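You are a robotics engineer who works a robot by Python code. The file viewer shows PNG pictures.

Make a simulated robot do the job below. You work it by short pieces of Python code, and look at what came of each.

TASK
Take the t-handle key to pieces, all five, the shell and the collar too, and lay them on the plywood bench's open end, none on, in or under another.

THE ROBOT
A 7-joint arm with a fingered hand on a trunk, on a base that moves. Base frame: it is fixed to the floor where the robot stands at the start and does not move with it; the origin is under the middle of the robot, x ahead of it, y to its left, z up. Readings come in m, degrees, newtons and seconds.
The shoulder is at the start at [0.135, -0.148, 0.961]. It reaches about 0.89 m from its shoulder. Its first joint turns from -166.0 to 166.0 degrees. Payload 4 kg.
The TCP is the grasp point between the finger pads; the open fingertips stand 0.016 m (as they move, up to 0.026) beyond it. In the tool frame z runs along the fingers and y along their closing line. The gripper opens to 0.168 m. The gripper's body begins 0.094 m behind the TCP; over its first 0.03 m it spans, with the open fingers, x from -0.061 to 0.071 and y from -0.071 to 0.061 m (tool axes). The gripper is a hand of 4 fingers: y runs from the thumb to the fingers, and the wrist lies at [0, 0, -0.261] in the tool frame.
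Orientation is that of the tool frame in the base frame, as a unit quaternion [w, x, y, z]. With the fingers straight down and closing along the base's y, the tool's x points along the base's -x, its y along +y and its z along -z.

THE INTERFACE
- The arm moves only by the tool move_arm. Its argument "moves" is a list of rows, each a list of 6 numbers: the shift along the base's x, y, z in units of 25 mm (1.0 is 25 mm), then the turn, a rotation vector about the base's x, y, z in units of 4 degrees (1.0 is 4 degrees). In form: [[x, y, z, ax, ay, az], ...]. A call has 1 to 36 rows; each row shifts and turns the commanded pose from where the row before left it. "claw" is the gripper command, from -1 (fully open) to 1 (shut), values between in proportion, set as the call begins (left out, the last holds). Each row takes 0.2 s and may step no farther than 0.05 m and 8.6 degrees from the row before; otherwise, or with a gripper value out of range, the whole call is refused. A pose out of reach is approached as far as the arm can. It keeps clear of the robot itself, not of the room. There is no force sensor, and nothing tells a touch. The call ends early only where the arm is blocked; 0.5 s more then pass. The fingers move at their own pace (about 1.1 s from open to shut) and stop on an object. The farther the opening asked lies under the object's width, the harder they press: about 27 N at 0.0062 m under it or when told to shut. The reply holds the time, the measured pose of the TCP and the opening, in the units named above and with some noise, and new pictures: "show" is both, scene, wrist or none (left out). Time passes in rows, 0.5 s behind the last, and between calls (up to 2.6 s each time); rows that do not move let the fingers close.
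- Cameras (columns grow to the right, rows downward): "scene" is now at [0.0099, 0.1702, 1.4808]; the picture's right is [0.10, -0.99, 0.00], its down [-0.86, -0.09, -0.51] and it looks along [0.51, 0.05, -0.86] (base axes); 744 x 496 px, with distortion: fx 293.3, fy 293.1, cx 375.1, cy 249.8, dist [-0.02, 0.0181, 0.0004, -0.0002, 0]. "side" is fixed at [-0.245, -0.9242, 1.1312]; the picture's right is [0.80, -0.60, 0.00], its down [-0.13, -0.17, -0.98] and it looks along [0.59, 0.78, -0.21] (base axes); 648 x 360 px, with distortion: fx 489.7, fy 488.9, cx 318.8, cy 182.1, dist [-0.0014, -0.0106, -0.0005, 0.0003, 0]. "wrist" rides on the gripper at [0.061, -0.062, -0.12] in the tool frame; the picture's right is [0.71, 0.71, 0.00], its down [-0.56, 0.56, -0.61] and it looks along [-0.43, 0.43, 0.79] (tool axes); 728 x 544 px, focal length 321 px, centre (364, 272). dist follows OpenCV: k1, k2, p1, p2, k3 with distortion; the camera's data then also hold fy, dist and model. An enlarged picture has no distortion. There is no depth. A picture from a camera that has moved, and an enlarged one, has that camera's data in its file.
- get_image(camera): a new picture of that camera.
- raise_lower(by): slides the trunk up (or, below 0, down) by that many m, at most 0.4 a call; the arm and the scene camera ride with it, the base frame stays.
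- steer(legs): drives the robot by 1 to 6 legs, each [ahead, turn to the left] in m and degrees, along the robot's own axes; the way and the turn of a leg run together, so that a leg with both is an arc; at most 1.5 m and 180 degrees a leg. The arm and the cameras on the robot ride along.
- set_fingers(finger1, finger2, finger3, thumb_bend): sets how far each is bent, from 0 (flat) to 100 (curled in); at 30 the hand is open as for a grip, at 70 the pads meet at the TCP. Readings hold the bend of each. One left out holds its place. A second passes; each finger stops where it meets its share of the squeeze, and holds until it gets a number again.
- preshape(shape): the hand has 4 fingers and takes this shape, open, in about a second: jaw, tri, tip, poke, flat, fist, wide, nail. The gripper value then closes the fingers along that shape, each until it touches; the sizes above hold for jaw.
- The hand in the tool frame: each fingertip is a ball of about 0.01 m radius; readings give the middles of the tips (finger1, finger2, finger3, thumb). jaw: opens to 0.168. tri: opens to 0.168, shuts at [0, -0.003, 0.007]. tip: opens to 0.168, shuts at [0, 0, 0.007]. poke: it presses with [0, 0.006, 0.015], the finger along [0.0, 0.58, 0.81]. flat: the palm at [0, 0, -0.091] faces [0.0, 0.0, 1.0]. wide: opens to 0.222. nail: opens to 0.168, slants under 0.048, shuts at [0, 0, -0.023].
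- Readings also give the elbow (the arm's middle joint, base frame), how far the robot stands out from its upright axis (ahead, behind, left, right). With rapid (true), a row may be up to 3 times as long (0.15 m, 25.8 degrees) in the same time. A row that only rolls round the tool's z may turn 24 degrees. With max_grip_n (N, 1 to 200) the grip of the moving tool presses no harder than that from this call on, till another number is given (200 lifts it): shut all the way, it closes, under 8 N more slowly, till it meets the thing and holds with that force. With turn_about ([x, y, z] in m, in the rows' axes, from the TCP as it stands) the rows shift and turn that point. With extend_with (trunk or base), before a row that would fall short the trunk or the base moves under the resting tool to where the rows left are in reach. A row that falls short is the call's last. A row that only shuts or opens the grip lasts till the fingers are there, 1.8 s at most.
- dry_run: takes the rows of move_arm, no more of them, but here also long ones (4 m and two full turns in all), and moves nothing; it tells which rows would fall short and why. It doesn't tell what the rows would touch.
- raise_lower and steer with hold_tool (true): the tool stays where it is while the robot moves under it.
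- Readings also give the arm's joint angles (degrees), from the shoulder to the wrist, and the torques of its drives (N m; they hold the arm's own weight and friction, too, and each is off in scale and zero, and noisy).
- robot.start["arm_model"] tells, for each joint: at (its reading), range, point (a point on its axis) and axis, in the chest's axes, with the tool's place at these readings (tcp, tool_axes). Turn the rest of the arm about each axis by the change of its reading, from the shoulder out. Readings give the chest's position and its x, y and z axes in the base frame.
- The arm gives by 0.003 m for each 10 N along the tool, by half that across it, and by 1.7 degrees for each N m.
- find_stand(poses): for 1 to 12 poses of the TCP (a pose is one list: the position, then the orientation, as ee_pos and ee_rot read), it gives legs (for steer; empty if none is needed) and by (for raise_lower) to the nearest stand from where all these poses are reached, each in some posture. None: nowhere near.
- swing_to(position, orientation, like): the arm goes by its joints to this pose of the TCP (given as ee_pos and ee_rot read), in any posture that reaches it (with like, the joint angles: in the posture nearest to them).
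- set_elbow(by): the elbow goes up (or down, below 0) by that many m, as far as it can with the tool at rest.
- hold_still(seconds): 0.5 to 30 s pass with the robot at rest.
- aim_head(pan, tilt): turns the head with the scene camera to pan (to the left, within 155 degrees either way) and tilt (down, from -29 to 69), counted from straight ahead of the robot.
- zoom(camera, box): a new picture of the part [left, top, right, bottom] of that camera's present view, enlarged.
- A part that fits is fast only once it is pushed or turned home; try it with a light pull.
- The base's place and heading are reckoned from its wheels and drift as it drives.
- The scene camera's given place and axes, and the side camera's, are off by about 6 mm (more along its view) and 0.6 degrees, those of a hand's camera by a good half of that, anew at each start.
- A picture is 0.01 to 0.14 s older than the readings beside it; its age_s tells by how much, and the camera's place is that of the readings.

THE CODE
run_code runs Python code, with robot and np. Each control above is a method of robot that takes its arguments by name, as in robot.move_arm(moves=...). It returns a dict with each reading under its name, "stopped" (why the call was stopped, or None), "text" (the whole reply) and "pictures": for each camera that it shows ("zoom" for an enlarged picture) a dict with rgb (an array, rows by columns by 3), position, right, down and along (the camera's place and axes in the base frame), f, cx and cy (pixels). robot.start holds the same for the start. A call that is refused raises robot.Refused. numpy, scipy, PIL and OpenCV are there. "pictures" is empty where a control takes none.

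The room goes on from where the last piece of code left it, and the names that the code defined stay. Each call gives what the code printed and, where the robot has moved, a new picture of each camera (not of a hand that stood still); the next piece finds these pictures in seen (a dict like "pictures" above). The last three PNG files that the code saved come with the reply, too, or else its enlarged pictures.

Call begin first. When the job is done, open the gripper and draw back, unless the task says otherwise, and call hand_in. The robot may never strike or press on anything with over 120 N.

Request:
begin()

```text
The code runs in /workdir/runs/start0.
time: 0.0
ee_pos: [0.4087, -0.2062, 0.9934]
ee_rot: [0.0, 0.0, 1.0, 0.0]
gripper_width: 0.1677
shape: jaw
bend: [30.0, 30.0, 30.0, 30.0]
fingertips: [[0.093, 0.0, 0.0073], [-0.0006, 0.0931, 0.0068], [-0.0936, -0.0001, 0.0068], [0.0005, -0.0934, 0.0069]]
joint angles: [63.0, -51.2, -8.9, 116.5, 0.0, 72.4, -101.8]
joint torques: [0.55, 0.15, -4.41, -7.91, -0.08, 0.03, 0.04]
elbow: [0.1334, -0.1473, 1.3072]
trunk travel left (down, up): [-0.525, 0.065]
robot x, y, heading: [-0.0014, -0.0, 0.0]
stands out: [0.513, 0.255, 0.267, 0.31]
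chest position: [0.0005, 0.0007, 1.0409]
chest axes: [[1.0, 0.0, 0.0], [0.0, 1.0, 0.0], [0.0, 0.0, 1.0]]
head pan, tilt: [5.9, 59.4]
at 0 s; pictures: scene, wrist, side
```

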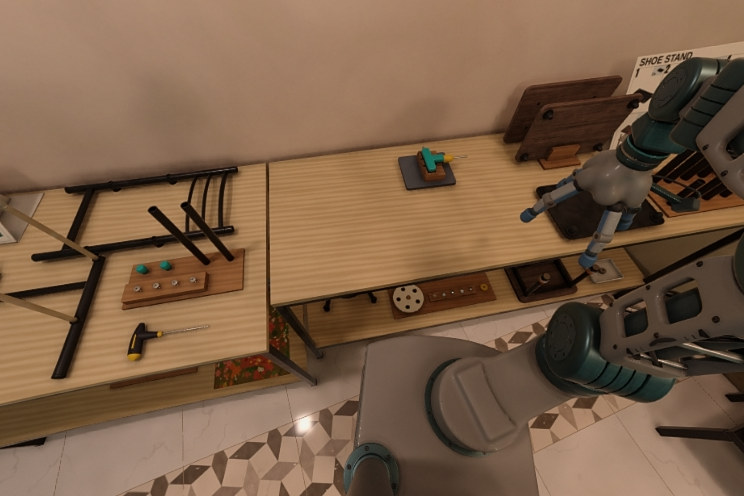

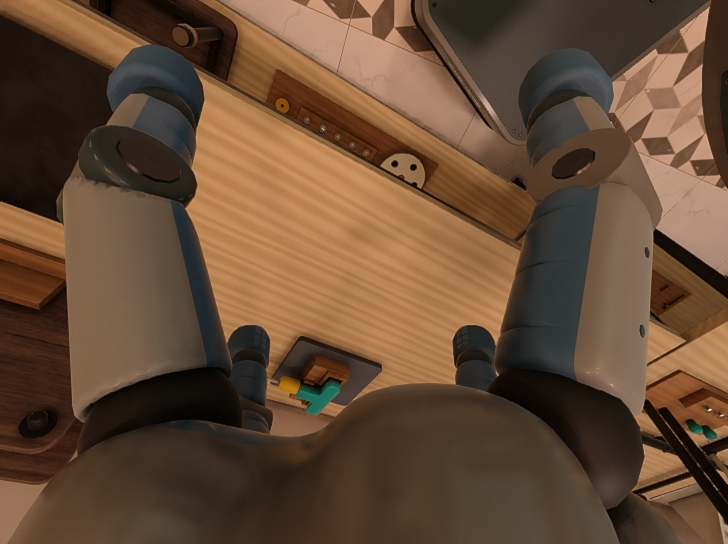

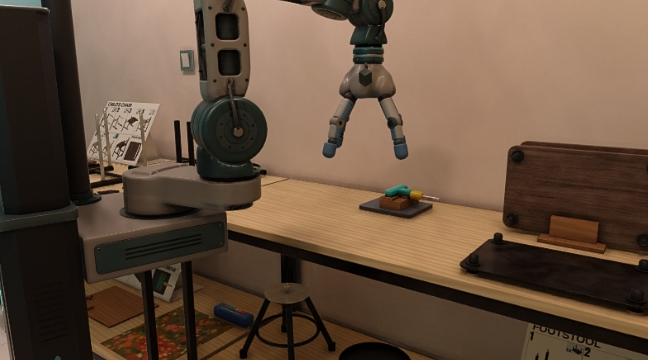

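```python
print(robot.start.keys())
print(robot.start['arm_model'])
for k,p in robot.start['pictures'].items(): print(k,{a:b for a,b in p.items() if a!='rgb'})
r=robot.zoom(camera='scene',box=[385,130,485,200])
r=robot.zoom(camera='side',box=[350,165,450,225])
r=robot.zoom(camera='wrist',box=[260,325,390,425])
```

```text
dict_keys(['stopped', 'text', 'time', 'ee_pos', 'ee_rot', 'gripper_width', 'shape', 'bend', 'fingertips', 'joint angles', 'joint torques', 'elbow', 'trunk travel left (down, up)', 'robot x, y, heading', 'stands out', 'chest position', 'chest axes', 'head pan, tilt', 'pictures', 'arm_model'])
{'at': [63.0, -51.16, -8.87, 116.46, -0.01, 72.41, -101.83], 'range': [[-164.0, 164.0], [-135.0, 135.0], [-84.0, 118.0], [2.0, 147.0], [-84.0, 84.0], [-115.0, 115.0], [-172.0, 172.0]], 'point': [[0.06, 0.0, -0.1597], [0.1354, -0.1479, -0.0797], [0.1354, -0.1479, 0.0001], [0.1306, -0.1469, 0.2647], [0.3385, -0.1904, 0.2351], [0.4084, -0.2051, 0.2124], [0.4084, -0.2051, 0.1424]], 'axis': [[0.0, 0.0, -1.0], [0.0, 0.0, -1.0], [0.2051, 0.9787, 0.0], [0.2051, 0.9787, 0.0], [-0.2959, 0.062, -0.9532], [0.2049, 0.9788, 0.0], [-0.0001, 0.0001, -1.0]], 'slides': [False, False, False, False, False, False, False], 'tcp': [0.4084, -0.2051, -0.0483], 'tool_axes': [[-1.0, 0.0, 0.0001], [0.0, 1.0, 0.0001], [-0.0001, 0.0001, -1.0]]}
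scene {'position': array([0.0099, 0.1702, 1.4808]), 'right': array([ 0.1021, -0.9948,  0.    ]), 'down': array([-0.8565, -0.0879, -0.5085]), 'along': array([ 0.5059,  0.0519, -0.861 ]), 'f': 293.3, 'cx': 375.1, 'cy': 249.8, 'fy': 293.1, 'dist': array([-0.02  ,  0.0181,  0.0004, -0.0002,  0.    ]), 'model': 'radial', 'age_s': 0.038}
wrist {'position': array([ 0.3466, -0.2674,  1.1114]), 'right': array([-7.076e-01,  7.066e-01,  4.000e-04]), 'down': array([0.5575, 0.5579, 0.6148]), 'along': array([ 0.4341,  0.4353, -0.7887]), 'f': 321.0, 'cx': 364.0, 'cy': 272.0, 'age_s': 0.026}
side {'position': array([-0.245 , -0.9242,  1.1312]), 'right': array([ 0.7977, -0.6031,  0.    ]), 'down': array([-0.1282, -0.1696, -0.9771]), 'along': array([ 0.5893,  0.7795, -0.2126]), 'f': 489.7, 'cx': 318.8, 'cy': 182.1, 'fy': 488.9, 'dist': array([-0.0014, -0.0106, -0.0005,  0.0003,  0.    ]), 'model': 'radial', 'age_s': 0.033}
at 0 s; pictures: 002_zoom.png, 003_zoom.png, 004_zoom.png
```

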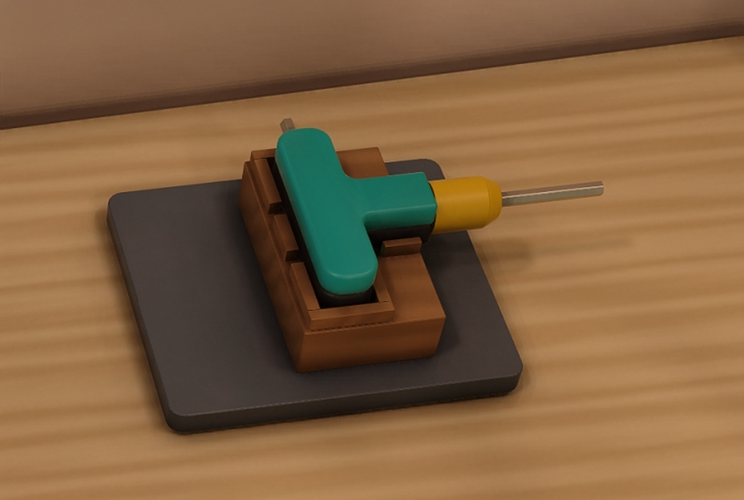

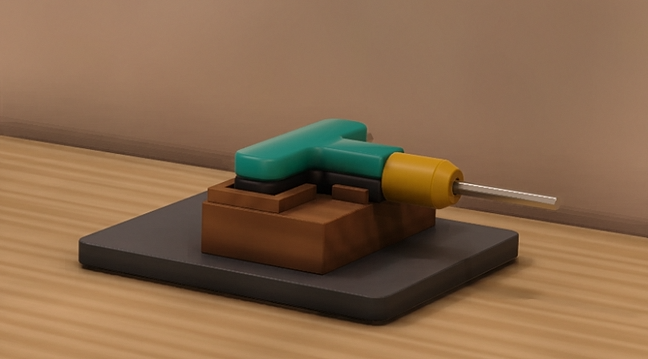

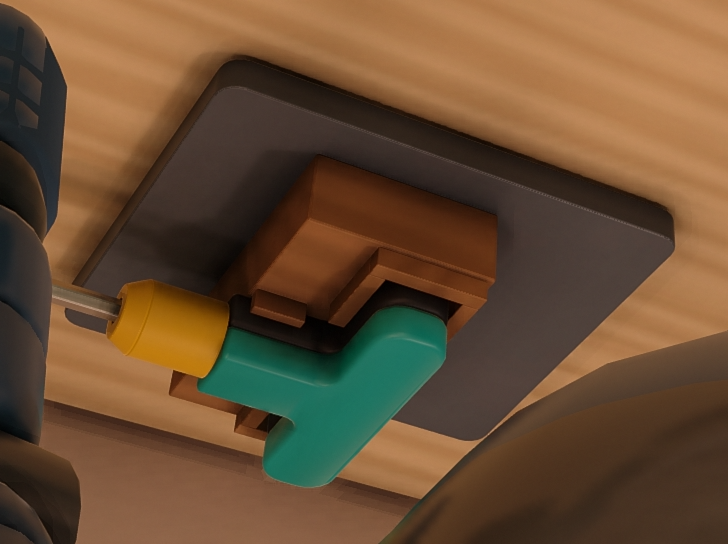

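```python
import cv2, numpy as np
from PIL import Image
from scipy.spatial.transform import Rotation as Rot
np.set_printoptions(precision=4,suppress=True,linewidth=150)
def ray(p,u,v):
    fx=p['f'];fy=p.get('fy',fx)
    if 'dist' in p and p['dist'] is not None:
        K=np.array([[fx,0,p['cx']],[0,fy,p['cy']],[0,0,1.]])
        x,y=cv2.undistortPoints(np.array([[[u,v]]],float),K,np.array(p['dist'],float))[0,0]
    else: x=(u-p['cx'])/fx;y=(v-p['cy'])/fy
    d=np.array(p['right'])*x+np.array(p['down'])*y+np.array(p['along'])
    return np.array(p['position']),d/np.linalg.norm(d)
def tri(*obs):
    A=np.zeros((3,3));b=np.zeros(3);R=[]
    for p,u,v in obs:
        o,d=ray(p,u,v);M=np.eye(3)-np.outer(d,d);A+=M;b+=M@o;R.append((o,M))
    X=np.linalg.solve(A,b)
    return X,[float(np.linalg.norm(M@(X-o))) for o,M in R]
def onz(p,u,v,z):
    o,d=ray(p,u,v);return o+d*(z-o[2])/d[2]
def proj(p,X):
    d=np.array(X)-p['position'];x=d@p['right']/(d@p['along']);y=d@p['down']/(d@p['along'])
    if 'dist' in p and p['dist'] is not None:
        k1,k2,p1,p2,k3=p['dist'];r2=x*x+y*y;s=1+k1*r2+k2*r2**2+k3*r2**3
        x,y=x*s+2*p1*x*y+p2*(r2+2*x*x),y*s+p1*(r2+2*y*y)+2*p2*x*y
    return np.array([p['cx']+p['f']*x,p['cy']+p.get('fy',p['f'])*y])
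Z={}
Z['sc0']=robot.zoom(camera='scene',box=[385,130,485,200])['pictures']['zoom']
Z['si0']=robot.zoom(camera='side',box=[350,165,450,225])['pictures']['zoom']
Z['wr0']=robot.zoom(camera='wrist',box=[260,325,390,425])['pictures']['zoom']
print({a:b for a,b in Z['sc0'].items() if a!='rgb'})
print('tip',tri((Z['sc0'],603,188),(Z['si0'],556,202)))
print('collar nose',tri((Z['sc0'],502,200),(Z['si0'],456,188),(Z['wr0'],118,307)))
print('plate near right top corner',tri((Z['sc0'],519,372),(Z['si0'],378,299),(Z['wr0'],228,88)))
print('plate near left top corner',tri((Z['sc0'],172,412),(Z['si0'],80,242),(Z['wr0'],672,240)))
print('block near right top',tri((Z['sc0'],445,318),(Z['si0'],325,224),(Z['wr0'],307,217)))
print('block near left top',tri((Z['sc0'],303,334),(Z['si0'],202,203),(Z['wr0'],495,280)))
print('block near right bot',tri((Z['sc0'],435,356),(Z['si0'],324,274),(Z['wr0'],318,154)))
r=robot.zoom(camera='scene',box=[100,230,260,370])
r=robot.zoom(camera='scene',box=[400,140,450,175])
r=robot.zoom(camera='side',box=[380,178,440,212])
```

```text
{'position': array([0.0099, 0.1702, 1.4808]), 'right': array([ 0.1021, -0.9948,  0.    ]), 'down': array([-0.8565, -0.0879, -0.5085]), 'along': array([ 0.5059,  0.0519, -0.861 ]), 'f': 2076.9, 'cx': -54.3, 'cy': 853.4, 'age_s': 0.038}
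tip (array([ 0.8209, -0.0653,  0.7905]), [0.0052562682310703926, 0.005256268231070382])
collar nose (array([ 0.8061, -0.0176,  0.7881]), [0.003382316047293236, 0.006622443041940527, 0.00455224447832654])
plate near right top corner (array([ 0.7365, -0.0336,  0.7483]), [0.004931521838564072, 0.007159922220386578, 0.0043864625199498694])
plate near left top corner (array([0.6957, 0.1293, 0.7464]), [0.004890041802369602, 0.00872608517474322, 0.006060298452074033])
block near right top (array([0.7417, 0.0067, 0.7744]), [0.004924903036456201, 0.007848734872857012, 0.0047318730811460345])
block near left top (array([0.7248, 0.0728, 0.774 ]), [0.004645412676826327, 0.00788557864369238, 0.004783922646437855])
block near right bot (array([0.7411, 0.0064, 0.7502]), [0.004942430862992467, 0.008104185840779142, 0.004768852888656915])
at 0 s; pictures: 008_zoom.png, 009_zoom.png, 010_zoom.png
```

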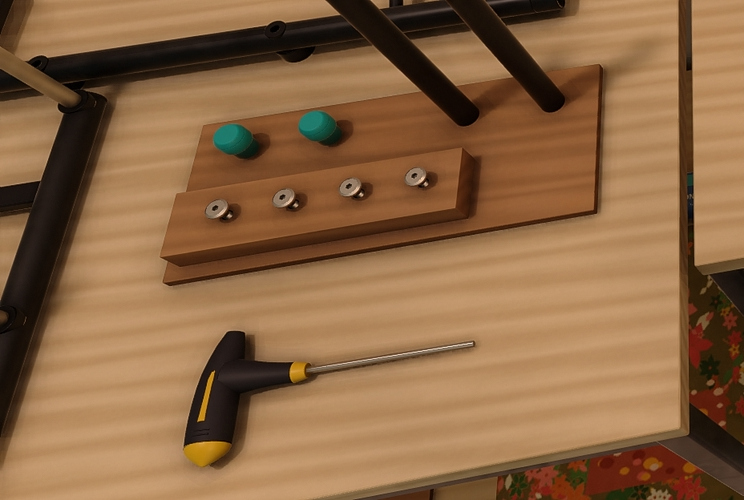

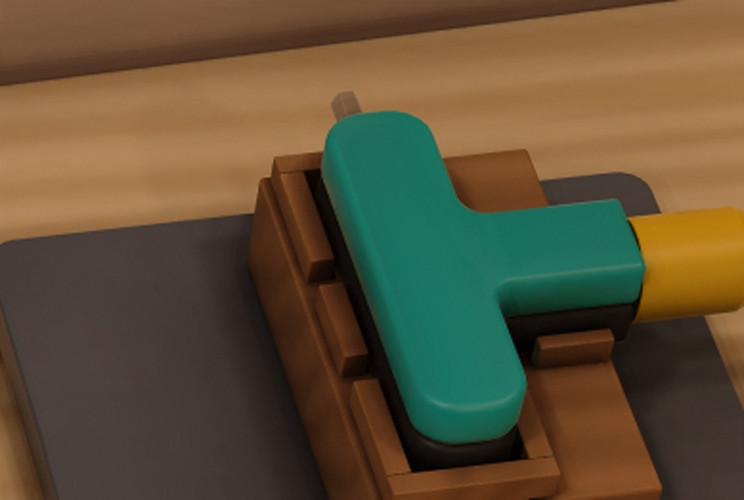

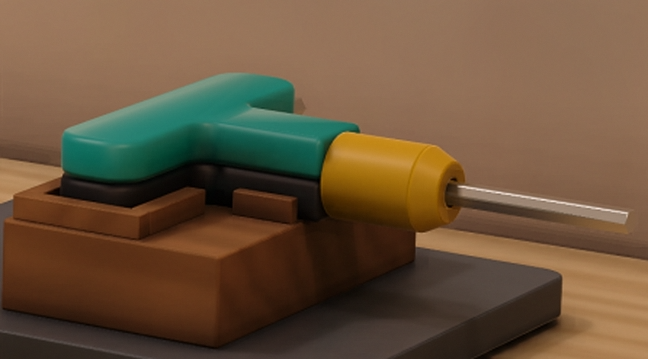

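```python
p=robot.start['pictures']['scene']
for n,(u,v) in dict(FL=(271,305),BL=(268,162),FR=(700,232),BR=(500,133),LB_FR=(267,350),mat=(535,190),mat2=(566,239),base1=(368,342),base2=(450,337)).items(): print(n,onz(p,u,v,0.74))
ims=[]
for pan,tilt in [(-50,35),(60,35),(140,25),(-130,25)]:
    r=robot.aim_head(pan=pan,tilt=tilt); ims.append(r['pictures']['scene']['rgb'])
Image.fromarray(np.vstack([np.hstack(ims[:2]),np.hstack(ims[2:])])).save('around.png')
r=robot.aim_head(pan=0,tilt=50)
```

```text
FL [0.2483 0.4715 0.74  ]
BL [0.7695 0.6336 0.74  ]
FR [ 0.6089 -0.7604  0.74  ]
BR [ 1.0163 -0.2117  0.74  ]
LB_FR [0.1347 0.449  0.74  ]
mat [ 0.7321 -0.2951  0.74  ]
mat2 [ 0.5418 -0.3541  0.74  ]
base1 [0.1794 0.2052 0.74  ]
base2 [0.2123 0.0027 0.74  ]
at 13 s; pictures: scene, wrist, side, around.png
```

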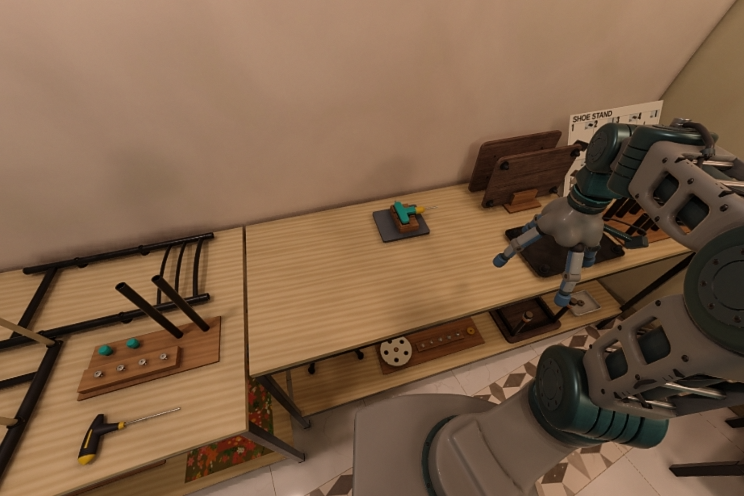

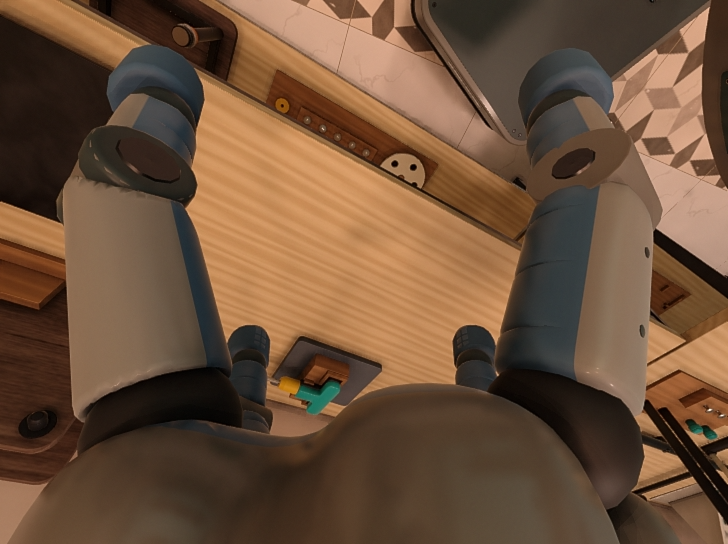

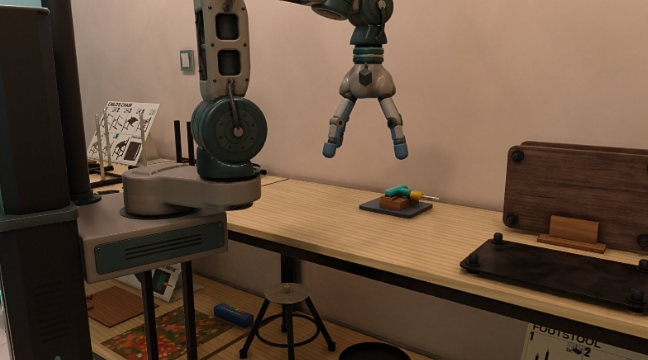

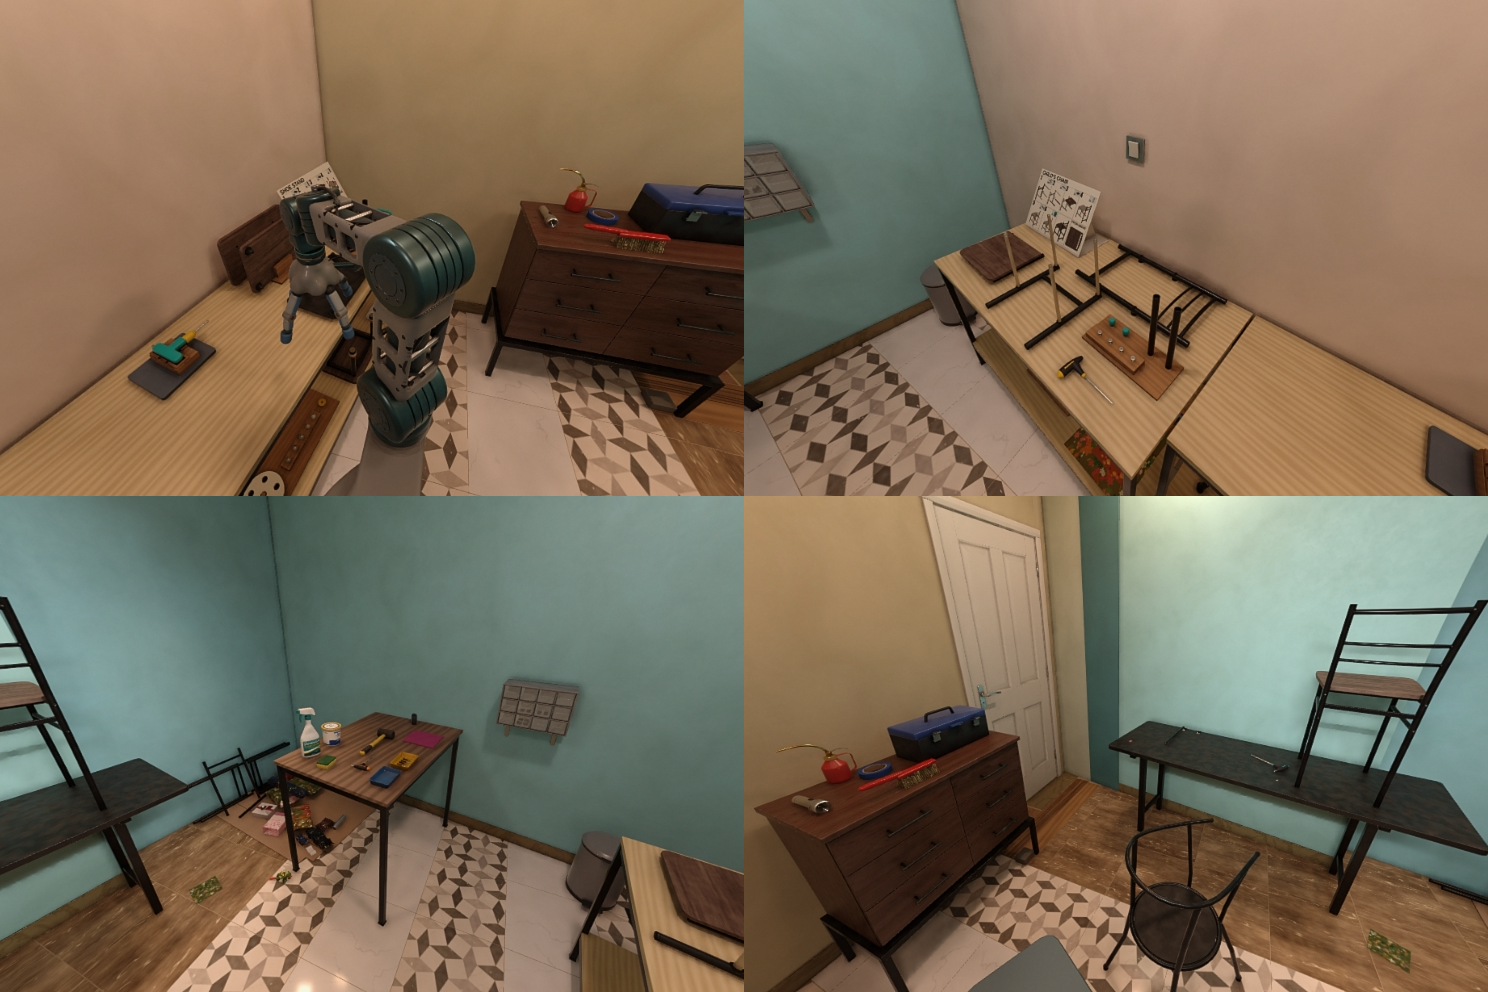

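```python
def st(r):
    print('t',r['time'],'pos',np.array(r['ee_pos']),'rot',np.array(r['ee_rot']),'w',r['gripper_width'],'stop',r['stopped']);print('  q',r['joint angles'],'tau',r['joint torques'],'bend',r['bend'])
def Rq(q): return Rot.from_quat([q[1],q[2],q[3],q[0]])
def qR(R): x,y,z,w=R.as_quat();return [float(w),float(x),float(y),float(z)]
W0=robot.get_image(camera='wrist')['pictures']['wrist']
r=robot.move_arm(moves=[[0,1,0.3,0,0,0]]*6,show='both');st(r)
W1=r['pictures']['wrist']
print(r['text'])
print(robot.find_stand(poses=[[0.81,-0.0,0.79,0,0,1,0],[0.83,-0.09,0.79,0,0,1,0],[0.78,0.05,0.9,0,0,1,0],[0.5,0.3,0.75,0,0,1,0]]))
```

```text
t 14.2 pos [ 0.4069 -0.0556  1.035 ] rot [ 0.     0.     1.    -0.001] w 0.1677 stop None
  q [44.5, -60.0, -18.8, 116.8, 1.1, 82.0, -75.6] tau [0.99, 0.43, -2.61, -8.32, -0.04, -0.1, 0.06] bend [30.0, 30.0, 30.0, 30.0]
time: 14.2
ee_pos: [0.4069, -0.0556, 1.035]
ee_rot: [0.0, 0.0, 1.0, -0.001]
gripper_width: 0.1677
shape: jaw
bend: [30.0, 30.0, 30.0, 30.0]
fingertips: [[0.093, 0.0, 0.0073], [-0.0006, 0.0931, 0.0068], [-0.0936, -0.0001, 0.0068], [0.0005, -0.0934, 0.0069]]
joint angles: [44.5, -60.0, -18.8, 116.8, 1.1, 82.0, -75.6]
joint torques: [0.99, 0.43, -2.61, -8.32, -0.04, -0.1, 0.06]
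elbow: [0.1313, -0.1272, 1.3003]
joints allow a turn about the tool's z of: [280.0, -100.0]
trunk travel left (down, up): [-0.525, 0.065]
robot x, y, heading: [-0.0014, -0.0, 0.0]
stands out: [0.513, 0.255, 0.267, 0.267]
chest position: [0.0005, 0.0005, 1.0409]
chest axes: [[1.0, 0.0, 0.0], [0.0, 1.0, 0.0002], [0.0, -0.0002, 1.0]]
head pan, tilt: [0.0, 50.0]
{'stopped': None, 'text': 'legs: [[0.0, 45.0], [0.1061, 0.0], [0.0, -30.0]]\nby: 0.0', 'legs': [[0.0, 45.0], [0.1061, 0.0], [0.0, -30.0]], 'by': 0.0, 'pictures': {}}
at 14 s; pictures: scene, wrist, side
```

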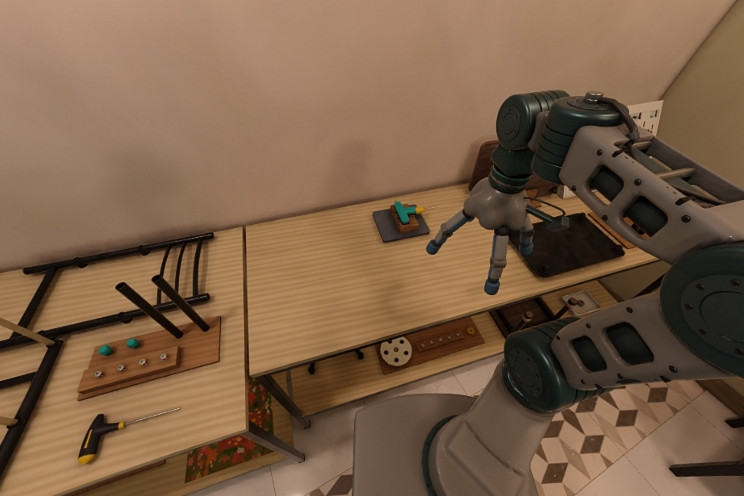

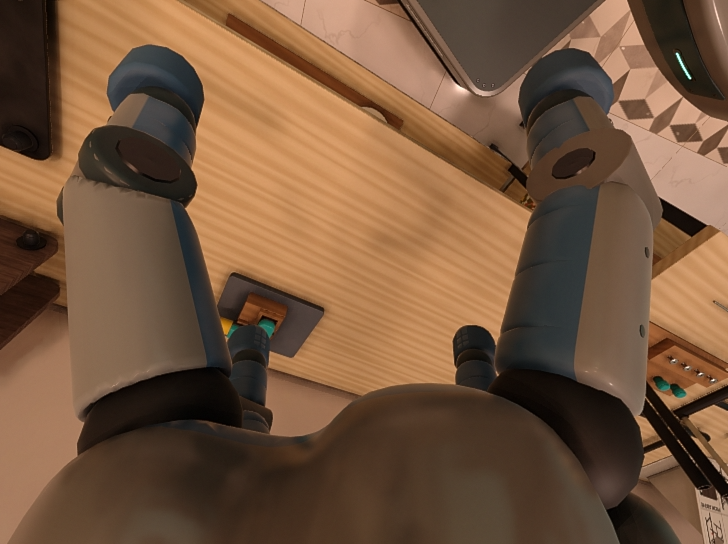

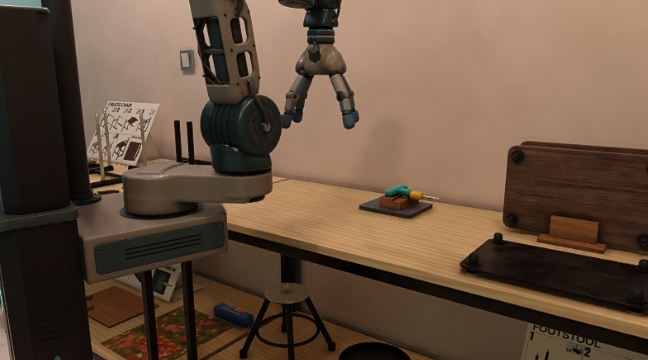

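```python
def crop(p,box,s=6,name=None,grid=True):
    l,t,r_,b=box
    im=cv2.resize(np.ascontiguousarray(p['rgb'][t:b,l:r_]),None,fx=s,fy=s,interpolation=cv2.INTER_CUBIC)
    if grid:
        step=10 if (r_-l)<150 else (20 if (r_-l)<300 else 50)
        for u in range((l//step+1)*step,r_,step):
            x=int((u-l+.5)*s);cv2.line(im,(x,0),(x,8),(255,255,255),1);cv2.putText(im,str(u),(x-12,20),0,0.35,(255,255,255),1)
        for v in range((t//step+1)*step,b,step):
            y=int((v-t+.5)*s);cv2.line(im,(0,y),(8,y),(255,255,255),1);cv2.putText(im,str(v),(10,y+4),0,0.35,(255,255,255),1)
    if name: Image.fromarray(im).save(name)
    return im
a=crop(W0,(400,0,560,200),4);b=crop(W1,(400,0,560,200),4)
Image.fromarray(np.hstack([a,b])).save('c.png')
print(tri((W0,517,132),(W1,487,84)))
```

```text
(array([0.2116, 0.2071, 0.1641]), [0.003723493223521446, 0.003723493223521562])
at 14 s; pictures: c.png
```

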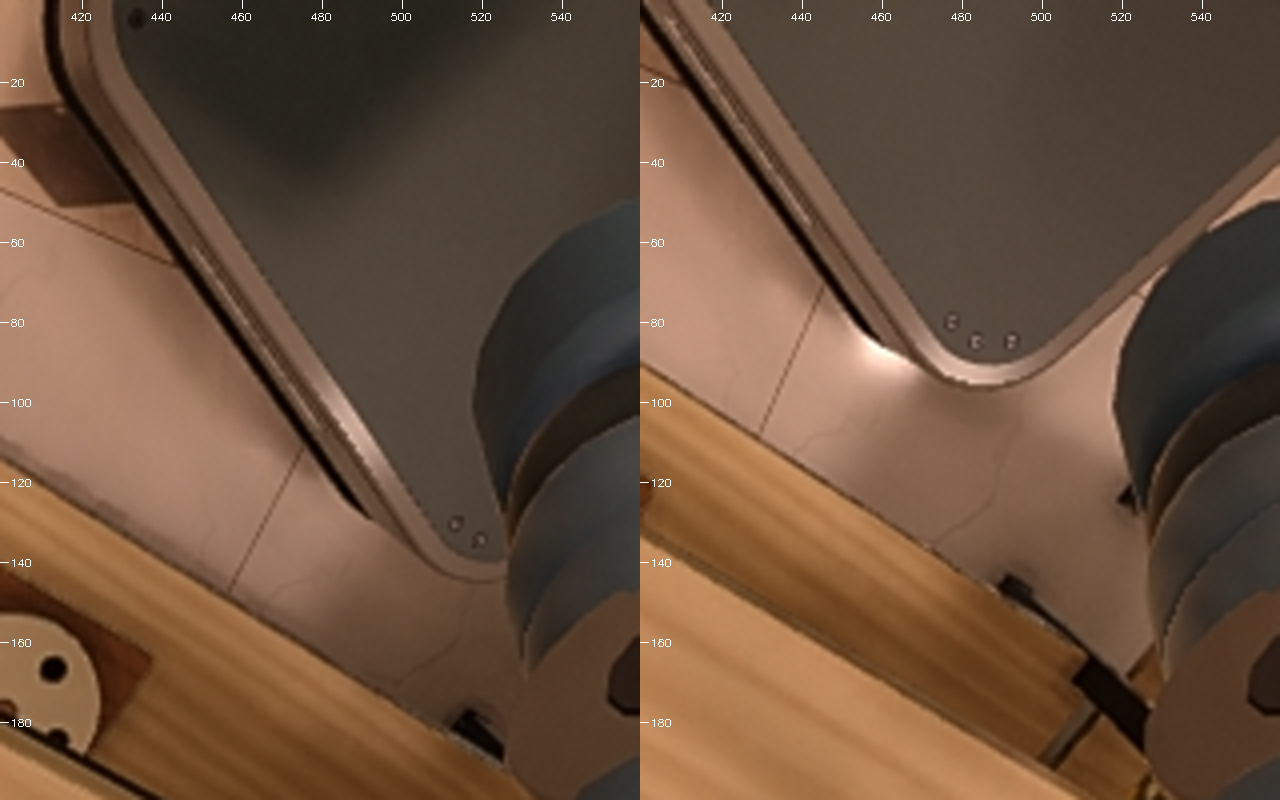

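```python
print(tri((W0,513.5,130.3),(W1,477.5,80)),tri((W0,519.5,134.3),(W1,483.5,85)))
print('foot',tri((W0,517,177),(W1,493,143)))
X=tri((W0,513.5,130.3),(W1,477.5,80))[0]
print('front edge',onz(W0,460,75,X[2]-0.02))
r=robot.steer(legs=[[0,16.3],[0.07,0]]);print(r['text'])
```

```text
(array([0.2304, 0.1581, 0.2411]), [0.0001024868409985618, 0.00010248684099856733]) (array([0.2252, 0.1778, 0.2412]), [0.0008492111296687902, 0.0008492111296688427])
foot (array([ 0.2662,  0.4403, -0.0198]), [0.0008653642494611003, 0.0008653642494610896])
front edge [ 0.2552 -0.035   0.2211]
time: 16.3
ee_pos: [0.4776, 0.08, 1.0351]
ee_rot: [-0.001, -0.14, 0.99, 0.0]
gripper_width: 0.1677
shape: jaw
bend: [30.0, 30.0, 30.0, 30.0]
fingertips: [[0.093, 0.0, 0.0073], [-0.0006, 0.0931, 0.0068], [-0.0936, -0.0001, 0.0068], [0.0005, -0.0934, 0.0069]]
joint angles: [44.8, -59.5, -18.6, 116.7, -0.1, 81.9, -75.2]
joint torques: [0.65, 0.35, -2.83, -7.94, -0.23, 0.11, 0.02]
elbow: [0.2287, -0.0685, 1.2997]
trunk travel left (down, up): [-0.525, 0.065]
robot x, y, heading: [0.0707, 0.0216, 16.2]
stands out: [0.514, 0.257, 0.267, 0.267]
chest position: [0.0695, 0.0215, 1.0422]
chest axes: [[0.9605, 0.2782, -0.0006], [-0.2782, 0.9605, 0.0], [0.0006, 0.0001, 1.0]]
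head pan, tilt: [0.0, 50.0]
at 16 s; pictures: scene, wrist, side
```

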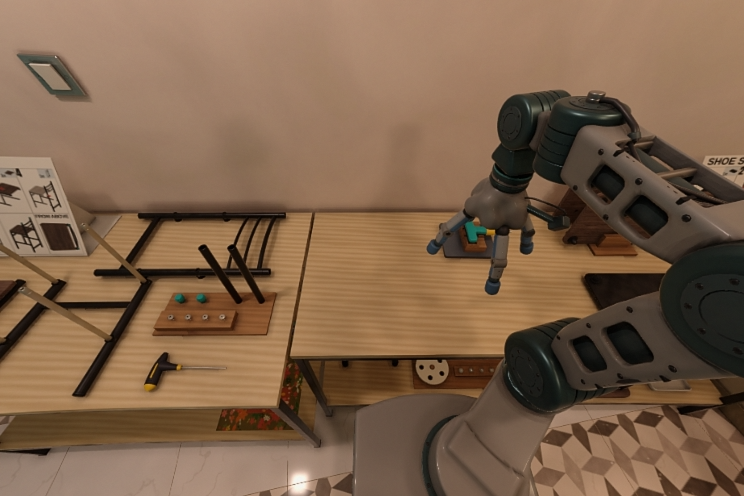

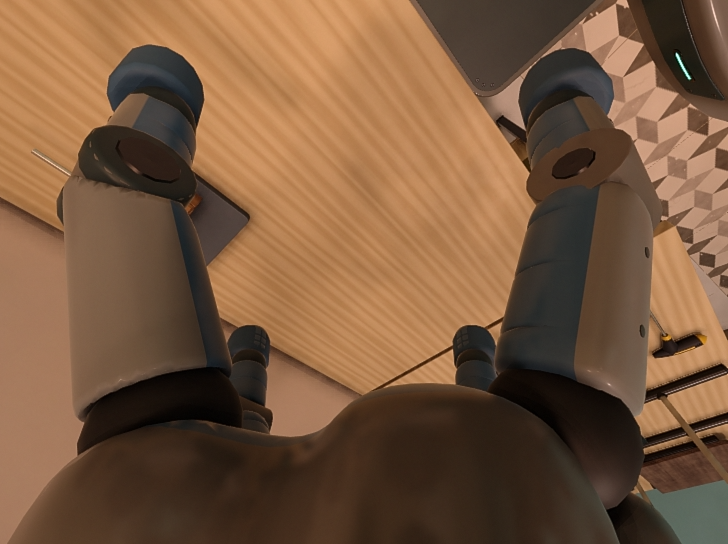

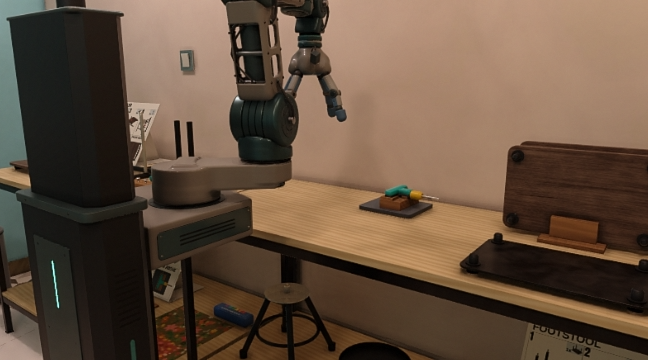

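```python
TH=np.radians(16.2)
RB=Rot.from_euler('z',TH)
def B2W(p): return RB.apply(np.array(p,float))
def W2B(p): return RB.inv().apply(np.array(p,float))
DOWN=Rq([0,0,1,0])
def Rb(yaw=0,tilt_n=0,tilt_t=0):
    # yaw 0: tool y along bench t(left); tilts: rotations about bench n / t axes
    return RB*Rot.from_rotvec(np.radians([tilt_n,tilt_t,0]))*Rot.from_euler('z',yaw,degrees=True)*DOWN
S={'r':r}
def cur(): return np.array(S['r']['ee_pos']),Rq(S['r']['ee_rot'])
def sb(r=None):
    r=r or S['r'];R=RB.inv()*Rq(r['ee_rot'])*DOWN.inv()
    print('t',r['time'],'B',W2B(r['ee_pos']),'rv',np.degrees(R.as_rotvec()).round(1),'w',r['gripper_width'],'stop',r['stopped']);print('   q',r['joint angles'],'tau',r['joint torques'],'bend',r['bend'],'chestz',r['chest position'][2])
def rows_to(p0,R0,p1,R1,step=0.025,astep=6):
    d=p1-p0;rv=np.degrees((R1*R0.inv()).as_rotvec())
    n=int(max(1,np.ceil(np.linalg.norm(d)/step-1e-6),np.ceil(np.linalg.norm(rv)/astep-1e-6)))
    return [list(map(float,np.r_[d/n/0.025,rv/n/4]))]*n
def mv(rows,**k):
    while rows:
        r=robot.move_arm(moves=rows[:36],**k);S['r']=r;rows=rows[36:]
        if r['stopped']: print('STOPPED',r['stopped']);break
    return r
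def go(pb,R=None,step=0.025,astep=6,fix=0,quiet=False,**k):
    p0,R0=cur();R=R0 if R is None else R
    r=mv(rows_to(p0,R0,B2W(pb),R,step,astep),**k)
    for i in range(fix):
        if r['stopped']:break
        p0,R0=cur()
        if np.linalg.norm(p0-B2W(pb))>0.0006 or (R*R0.inv()).magnitude()>0.006: r=mv(rows_to(p0,R0,B2W(pb),R,step,astep),**k)
    if not quiet: sb()
    return r
def dry(pb,R=None):
    p0,R0=cur();R=R0 if R is None else R
    print(robot.dry_run(moves=rows_to(p0,R0,B2W(pb),R,0.04,8))['text'])
def zoom(cam,box,key=None):
    p=robot.zoom(camera=cam,box=[int(x) for x in box])['pictures']['zoom'];p['ee']=cur()
    if key: Z[key]=p
    return p
def zoomat(cam,pb,half,key=None):
    p=robot.get_image(camera=cam)['pictures'][cam];u,v=proj(p,B2W(pb));H,Wd=p['rgb'].shape[:2];hv=half*H/Wd
    u=np.clip(u,half,Wd-half);v=np.clip(v,hv,H-hv)
    return zoom(cam,[u-half,v-hv,u+half,v+hv],key)
sb()
dry([0.76,-0.2,0.90],Rb(0))
dry([0.77,-0.24,0.78],Rb(90));dry([0.77,-0.32,0.78],Rb(90));dry([0.77,-0.32,0.78],Rb(-90))
```

```text
t 16.3 B [ 0.481  -0.0564  1.0351] rv [ 0.   0.1 -0.1] w 0.1677 stop None
   q [44.8, -59.5, -18.6, 116.7, -0.1, 81.9, -75.2] tau [0.65, 0.35, -2.83, -7.94, -0.23, 0.11, 0.02] bend [30.0, 30.0, 30.0, 30.0] chestz 1.0422
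every row is in reach
fingertips at the last pose, as now bent (base frame): [[0.696, -0.006, 0.893], [0.759, 0.109, 0.893], [0.874, 0.046, 0.894], [0.811, -0.069, 0.894]]
every row is in reach
fingertips at the last pose, as now bent (base frame): [[0.832, -0.105, 0.773], [0.717, -0.042, 0.773], [0.78, 0.074, 0.773], [0.895, 0.01, 0.773]]
would fall short: row 12 (row 12: joint 4, 7 at its end (1 is at the shoulder); short by 0.013 m and 3.0 degrees; another posture of the arm reaches the last pose; with extend_with the robot looks for a place from which the rows are in reach)
fingertips at the last pose, as now bent (base frame): [[0.855, -0.182, 0.773], [0.74, -0.119, 0.773], [0.803, -0.003, 0.773], [0.918, -0.066, 0.773]]
every row is in reach
fingertips at the last pose, as now bent (base frame): [[0.803, -0.003, 0.773], [0.918, -0.066, 0.773], [0.855, -0.182, 0.773], [0.74, -0.119, 0.773]]
at 16 s; pictures: scene, wrist, side
```

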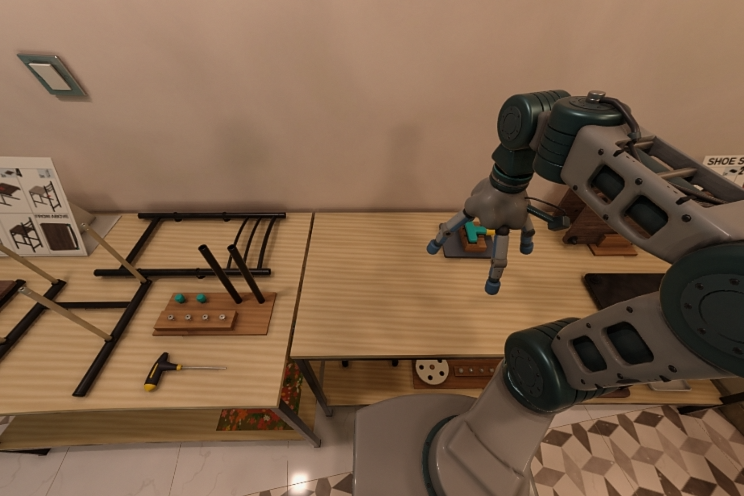

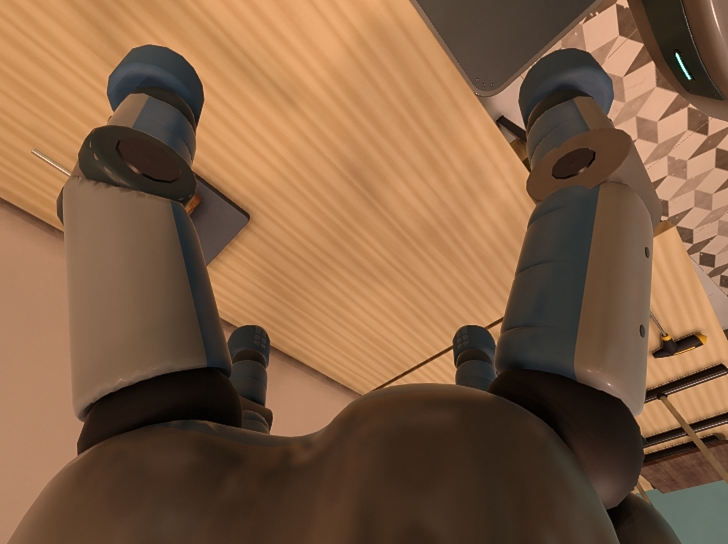

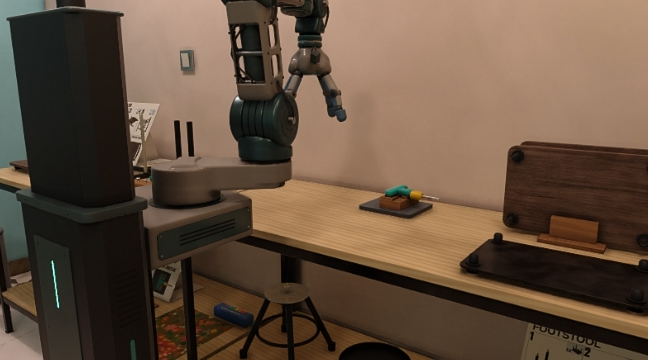

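```python
r=go([0.70,-0.2,0.92],Rb(0))
zoomat('wrist',[0.765,-0.21,0.785],110,'w1')
r=go([0.72,-0.2,0.86],Rb(-45))
zoomat('wrist',[0.765,-0.21,0.785],130,'w2')
```

```text
t 19.2 B [ 0.7002 -0.1994  0.9203] rv [0.1 0.2 0. ] w 0.1677 stop None
   q [42.1, -30.9, 33.0, 76.2, -0.2, 70.9, -101.0] tau [0.79, -0.15, -11.09, -7.68, 0.01, -0.04, -0.01] bend [30.0, 30.0, 30.0, 30.0] chestz 1.0415
t 21.2 B [ 0.7189 -0.2001  0.8592] rv [ -0.6  -0.2 -45.2] w 0.1677 stop None
   q [36.2, -24.0, 39.4, 78.1, 1.2, 62.6, -58.2] tau [0.86, -0.09, -11.8, -7.18, 0.08, -0.04, -0.03] bend [30.0, 30.0, 30.0, 30.0] chestz 1.0415
at 21 s; pictures: scene, wrist, side, 030_zoom.png, 033_zoom.png
```

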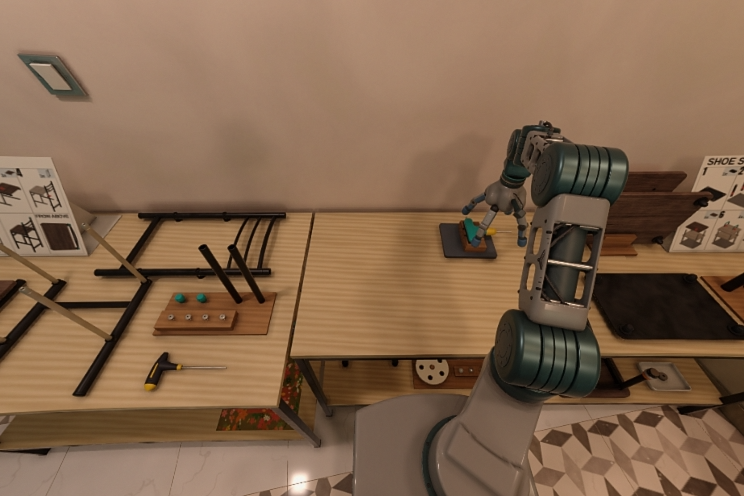

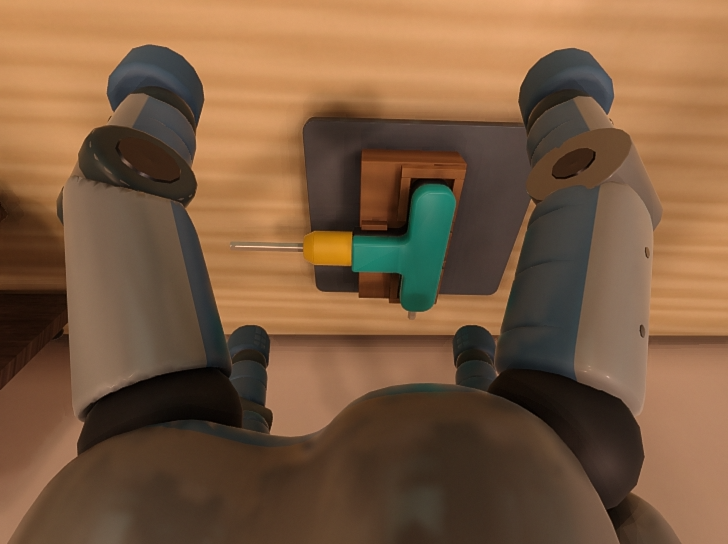

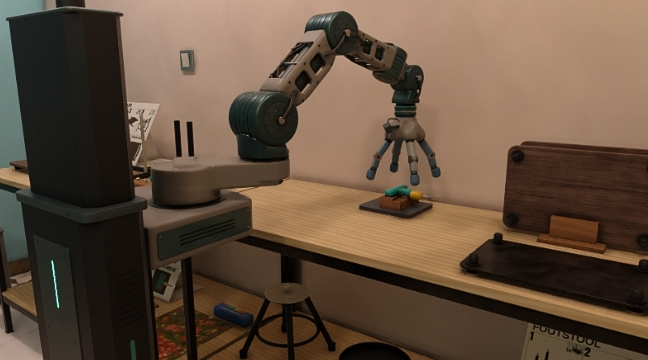

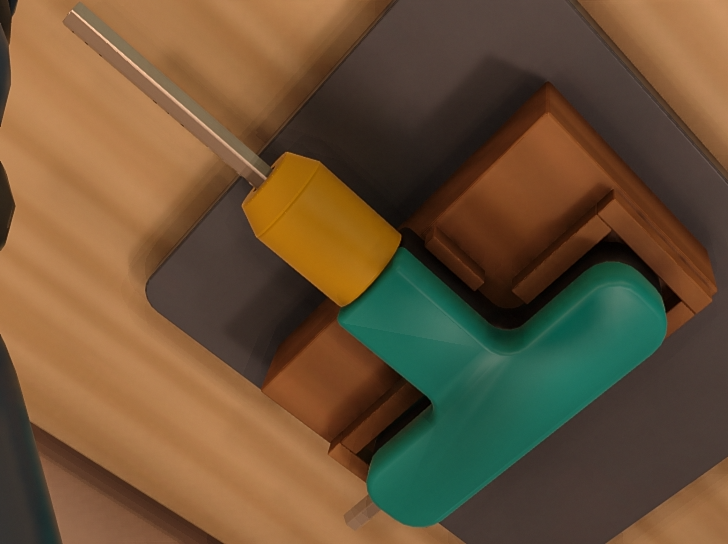

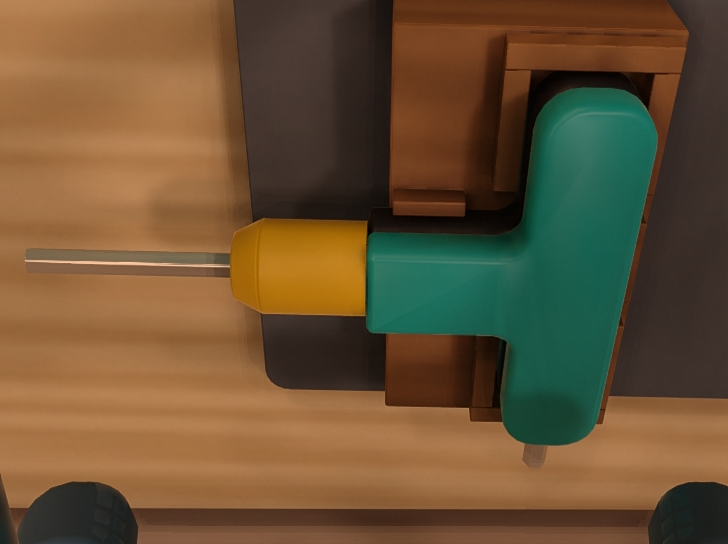

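```python
r=go([0.755,-0.2,0.86],Rb(-90))
zoomat('wrist',[0.765,-0.21,0.785],140,'w3')
r=go([0.765,-0.17,0.86],Rb(-135))
zoomat('wrist',[0.765,-0.21,0.785],140,'w4')
r=go([0.755,-0.25,0.86],Rb(-45))
r=go([0.755,-0.26,0.85],Rb(45))
zoomat('wrist',[0.765,-0.22,0.785],140,'w5')
```

```text
t 23.1 B [ 0.7541 -0.1991  0.8604] rv [  0.4   0.1 -89.9] w 0.1677 stop None
   q [27.8, -13.0, 45.7, 66.8, -1.0, 67.3, -14.0] tau [0.68, 0.27, -12.45, -7.75, -0.26, 0.02, -0.04] bend [30.0, 30.0, 30.0, 30.0] chestz 1.0415
t 25.2 B [ 0.7663 -0.1706  0.8596] rv [  -0.2   -0.3 -135.1] w 0.1677 stop None
   q [22.4, -10.1, 46.4, 65.9, 0.6, 67.7, 32.2] tau [0.7, 0.3, -12.74, -7.74, -0.17, 0.04, -0.02] bend [30.0, 30.0, 30.0, 30.0] chestz 1.0406
t 28.8 B [ 0.7534 -0.2518  0.8593] rv [  0.1  -0.2 -44.8] w 0.1677 stop None
   q [34.7, -16.9, 51.4, 57.0, -0.1, 71.5, -63.2] tau [0.29, 0.53, -12.9, -8.23, 0.07, 0.19, 0.07] bend [30.0, 30.0, 30.0, 30.0] chestz 1.0406
t 32.2 B [ 0.7565 -0.259   0.8511] rv [-0.1  0.2 45.1] w 0.1677 stop None
   q [41.6, -25.4, 56.1, 49.8, 1.1, 74.2, -152.5] tau [1.01, -0.02, -13.77, -7.65, 0.0, -0.2, 0.08] bend [30.0, 30.0, 30.0, 30.0] chestz 1.0384
at 32 s; pictures: scene, wrist, side, 037_zoom.png, 040_zoom.png, 044_zoom.png
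```

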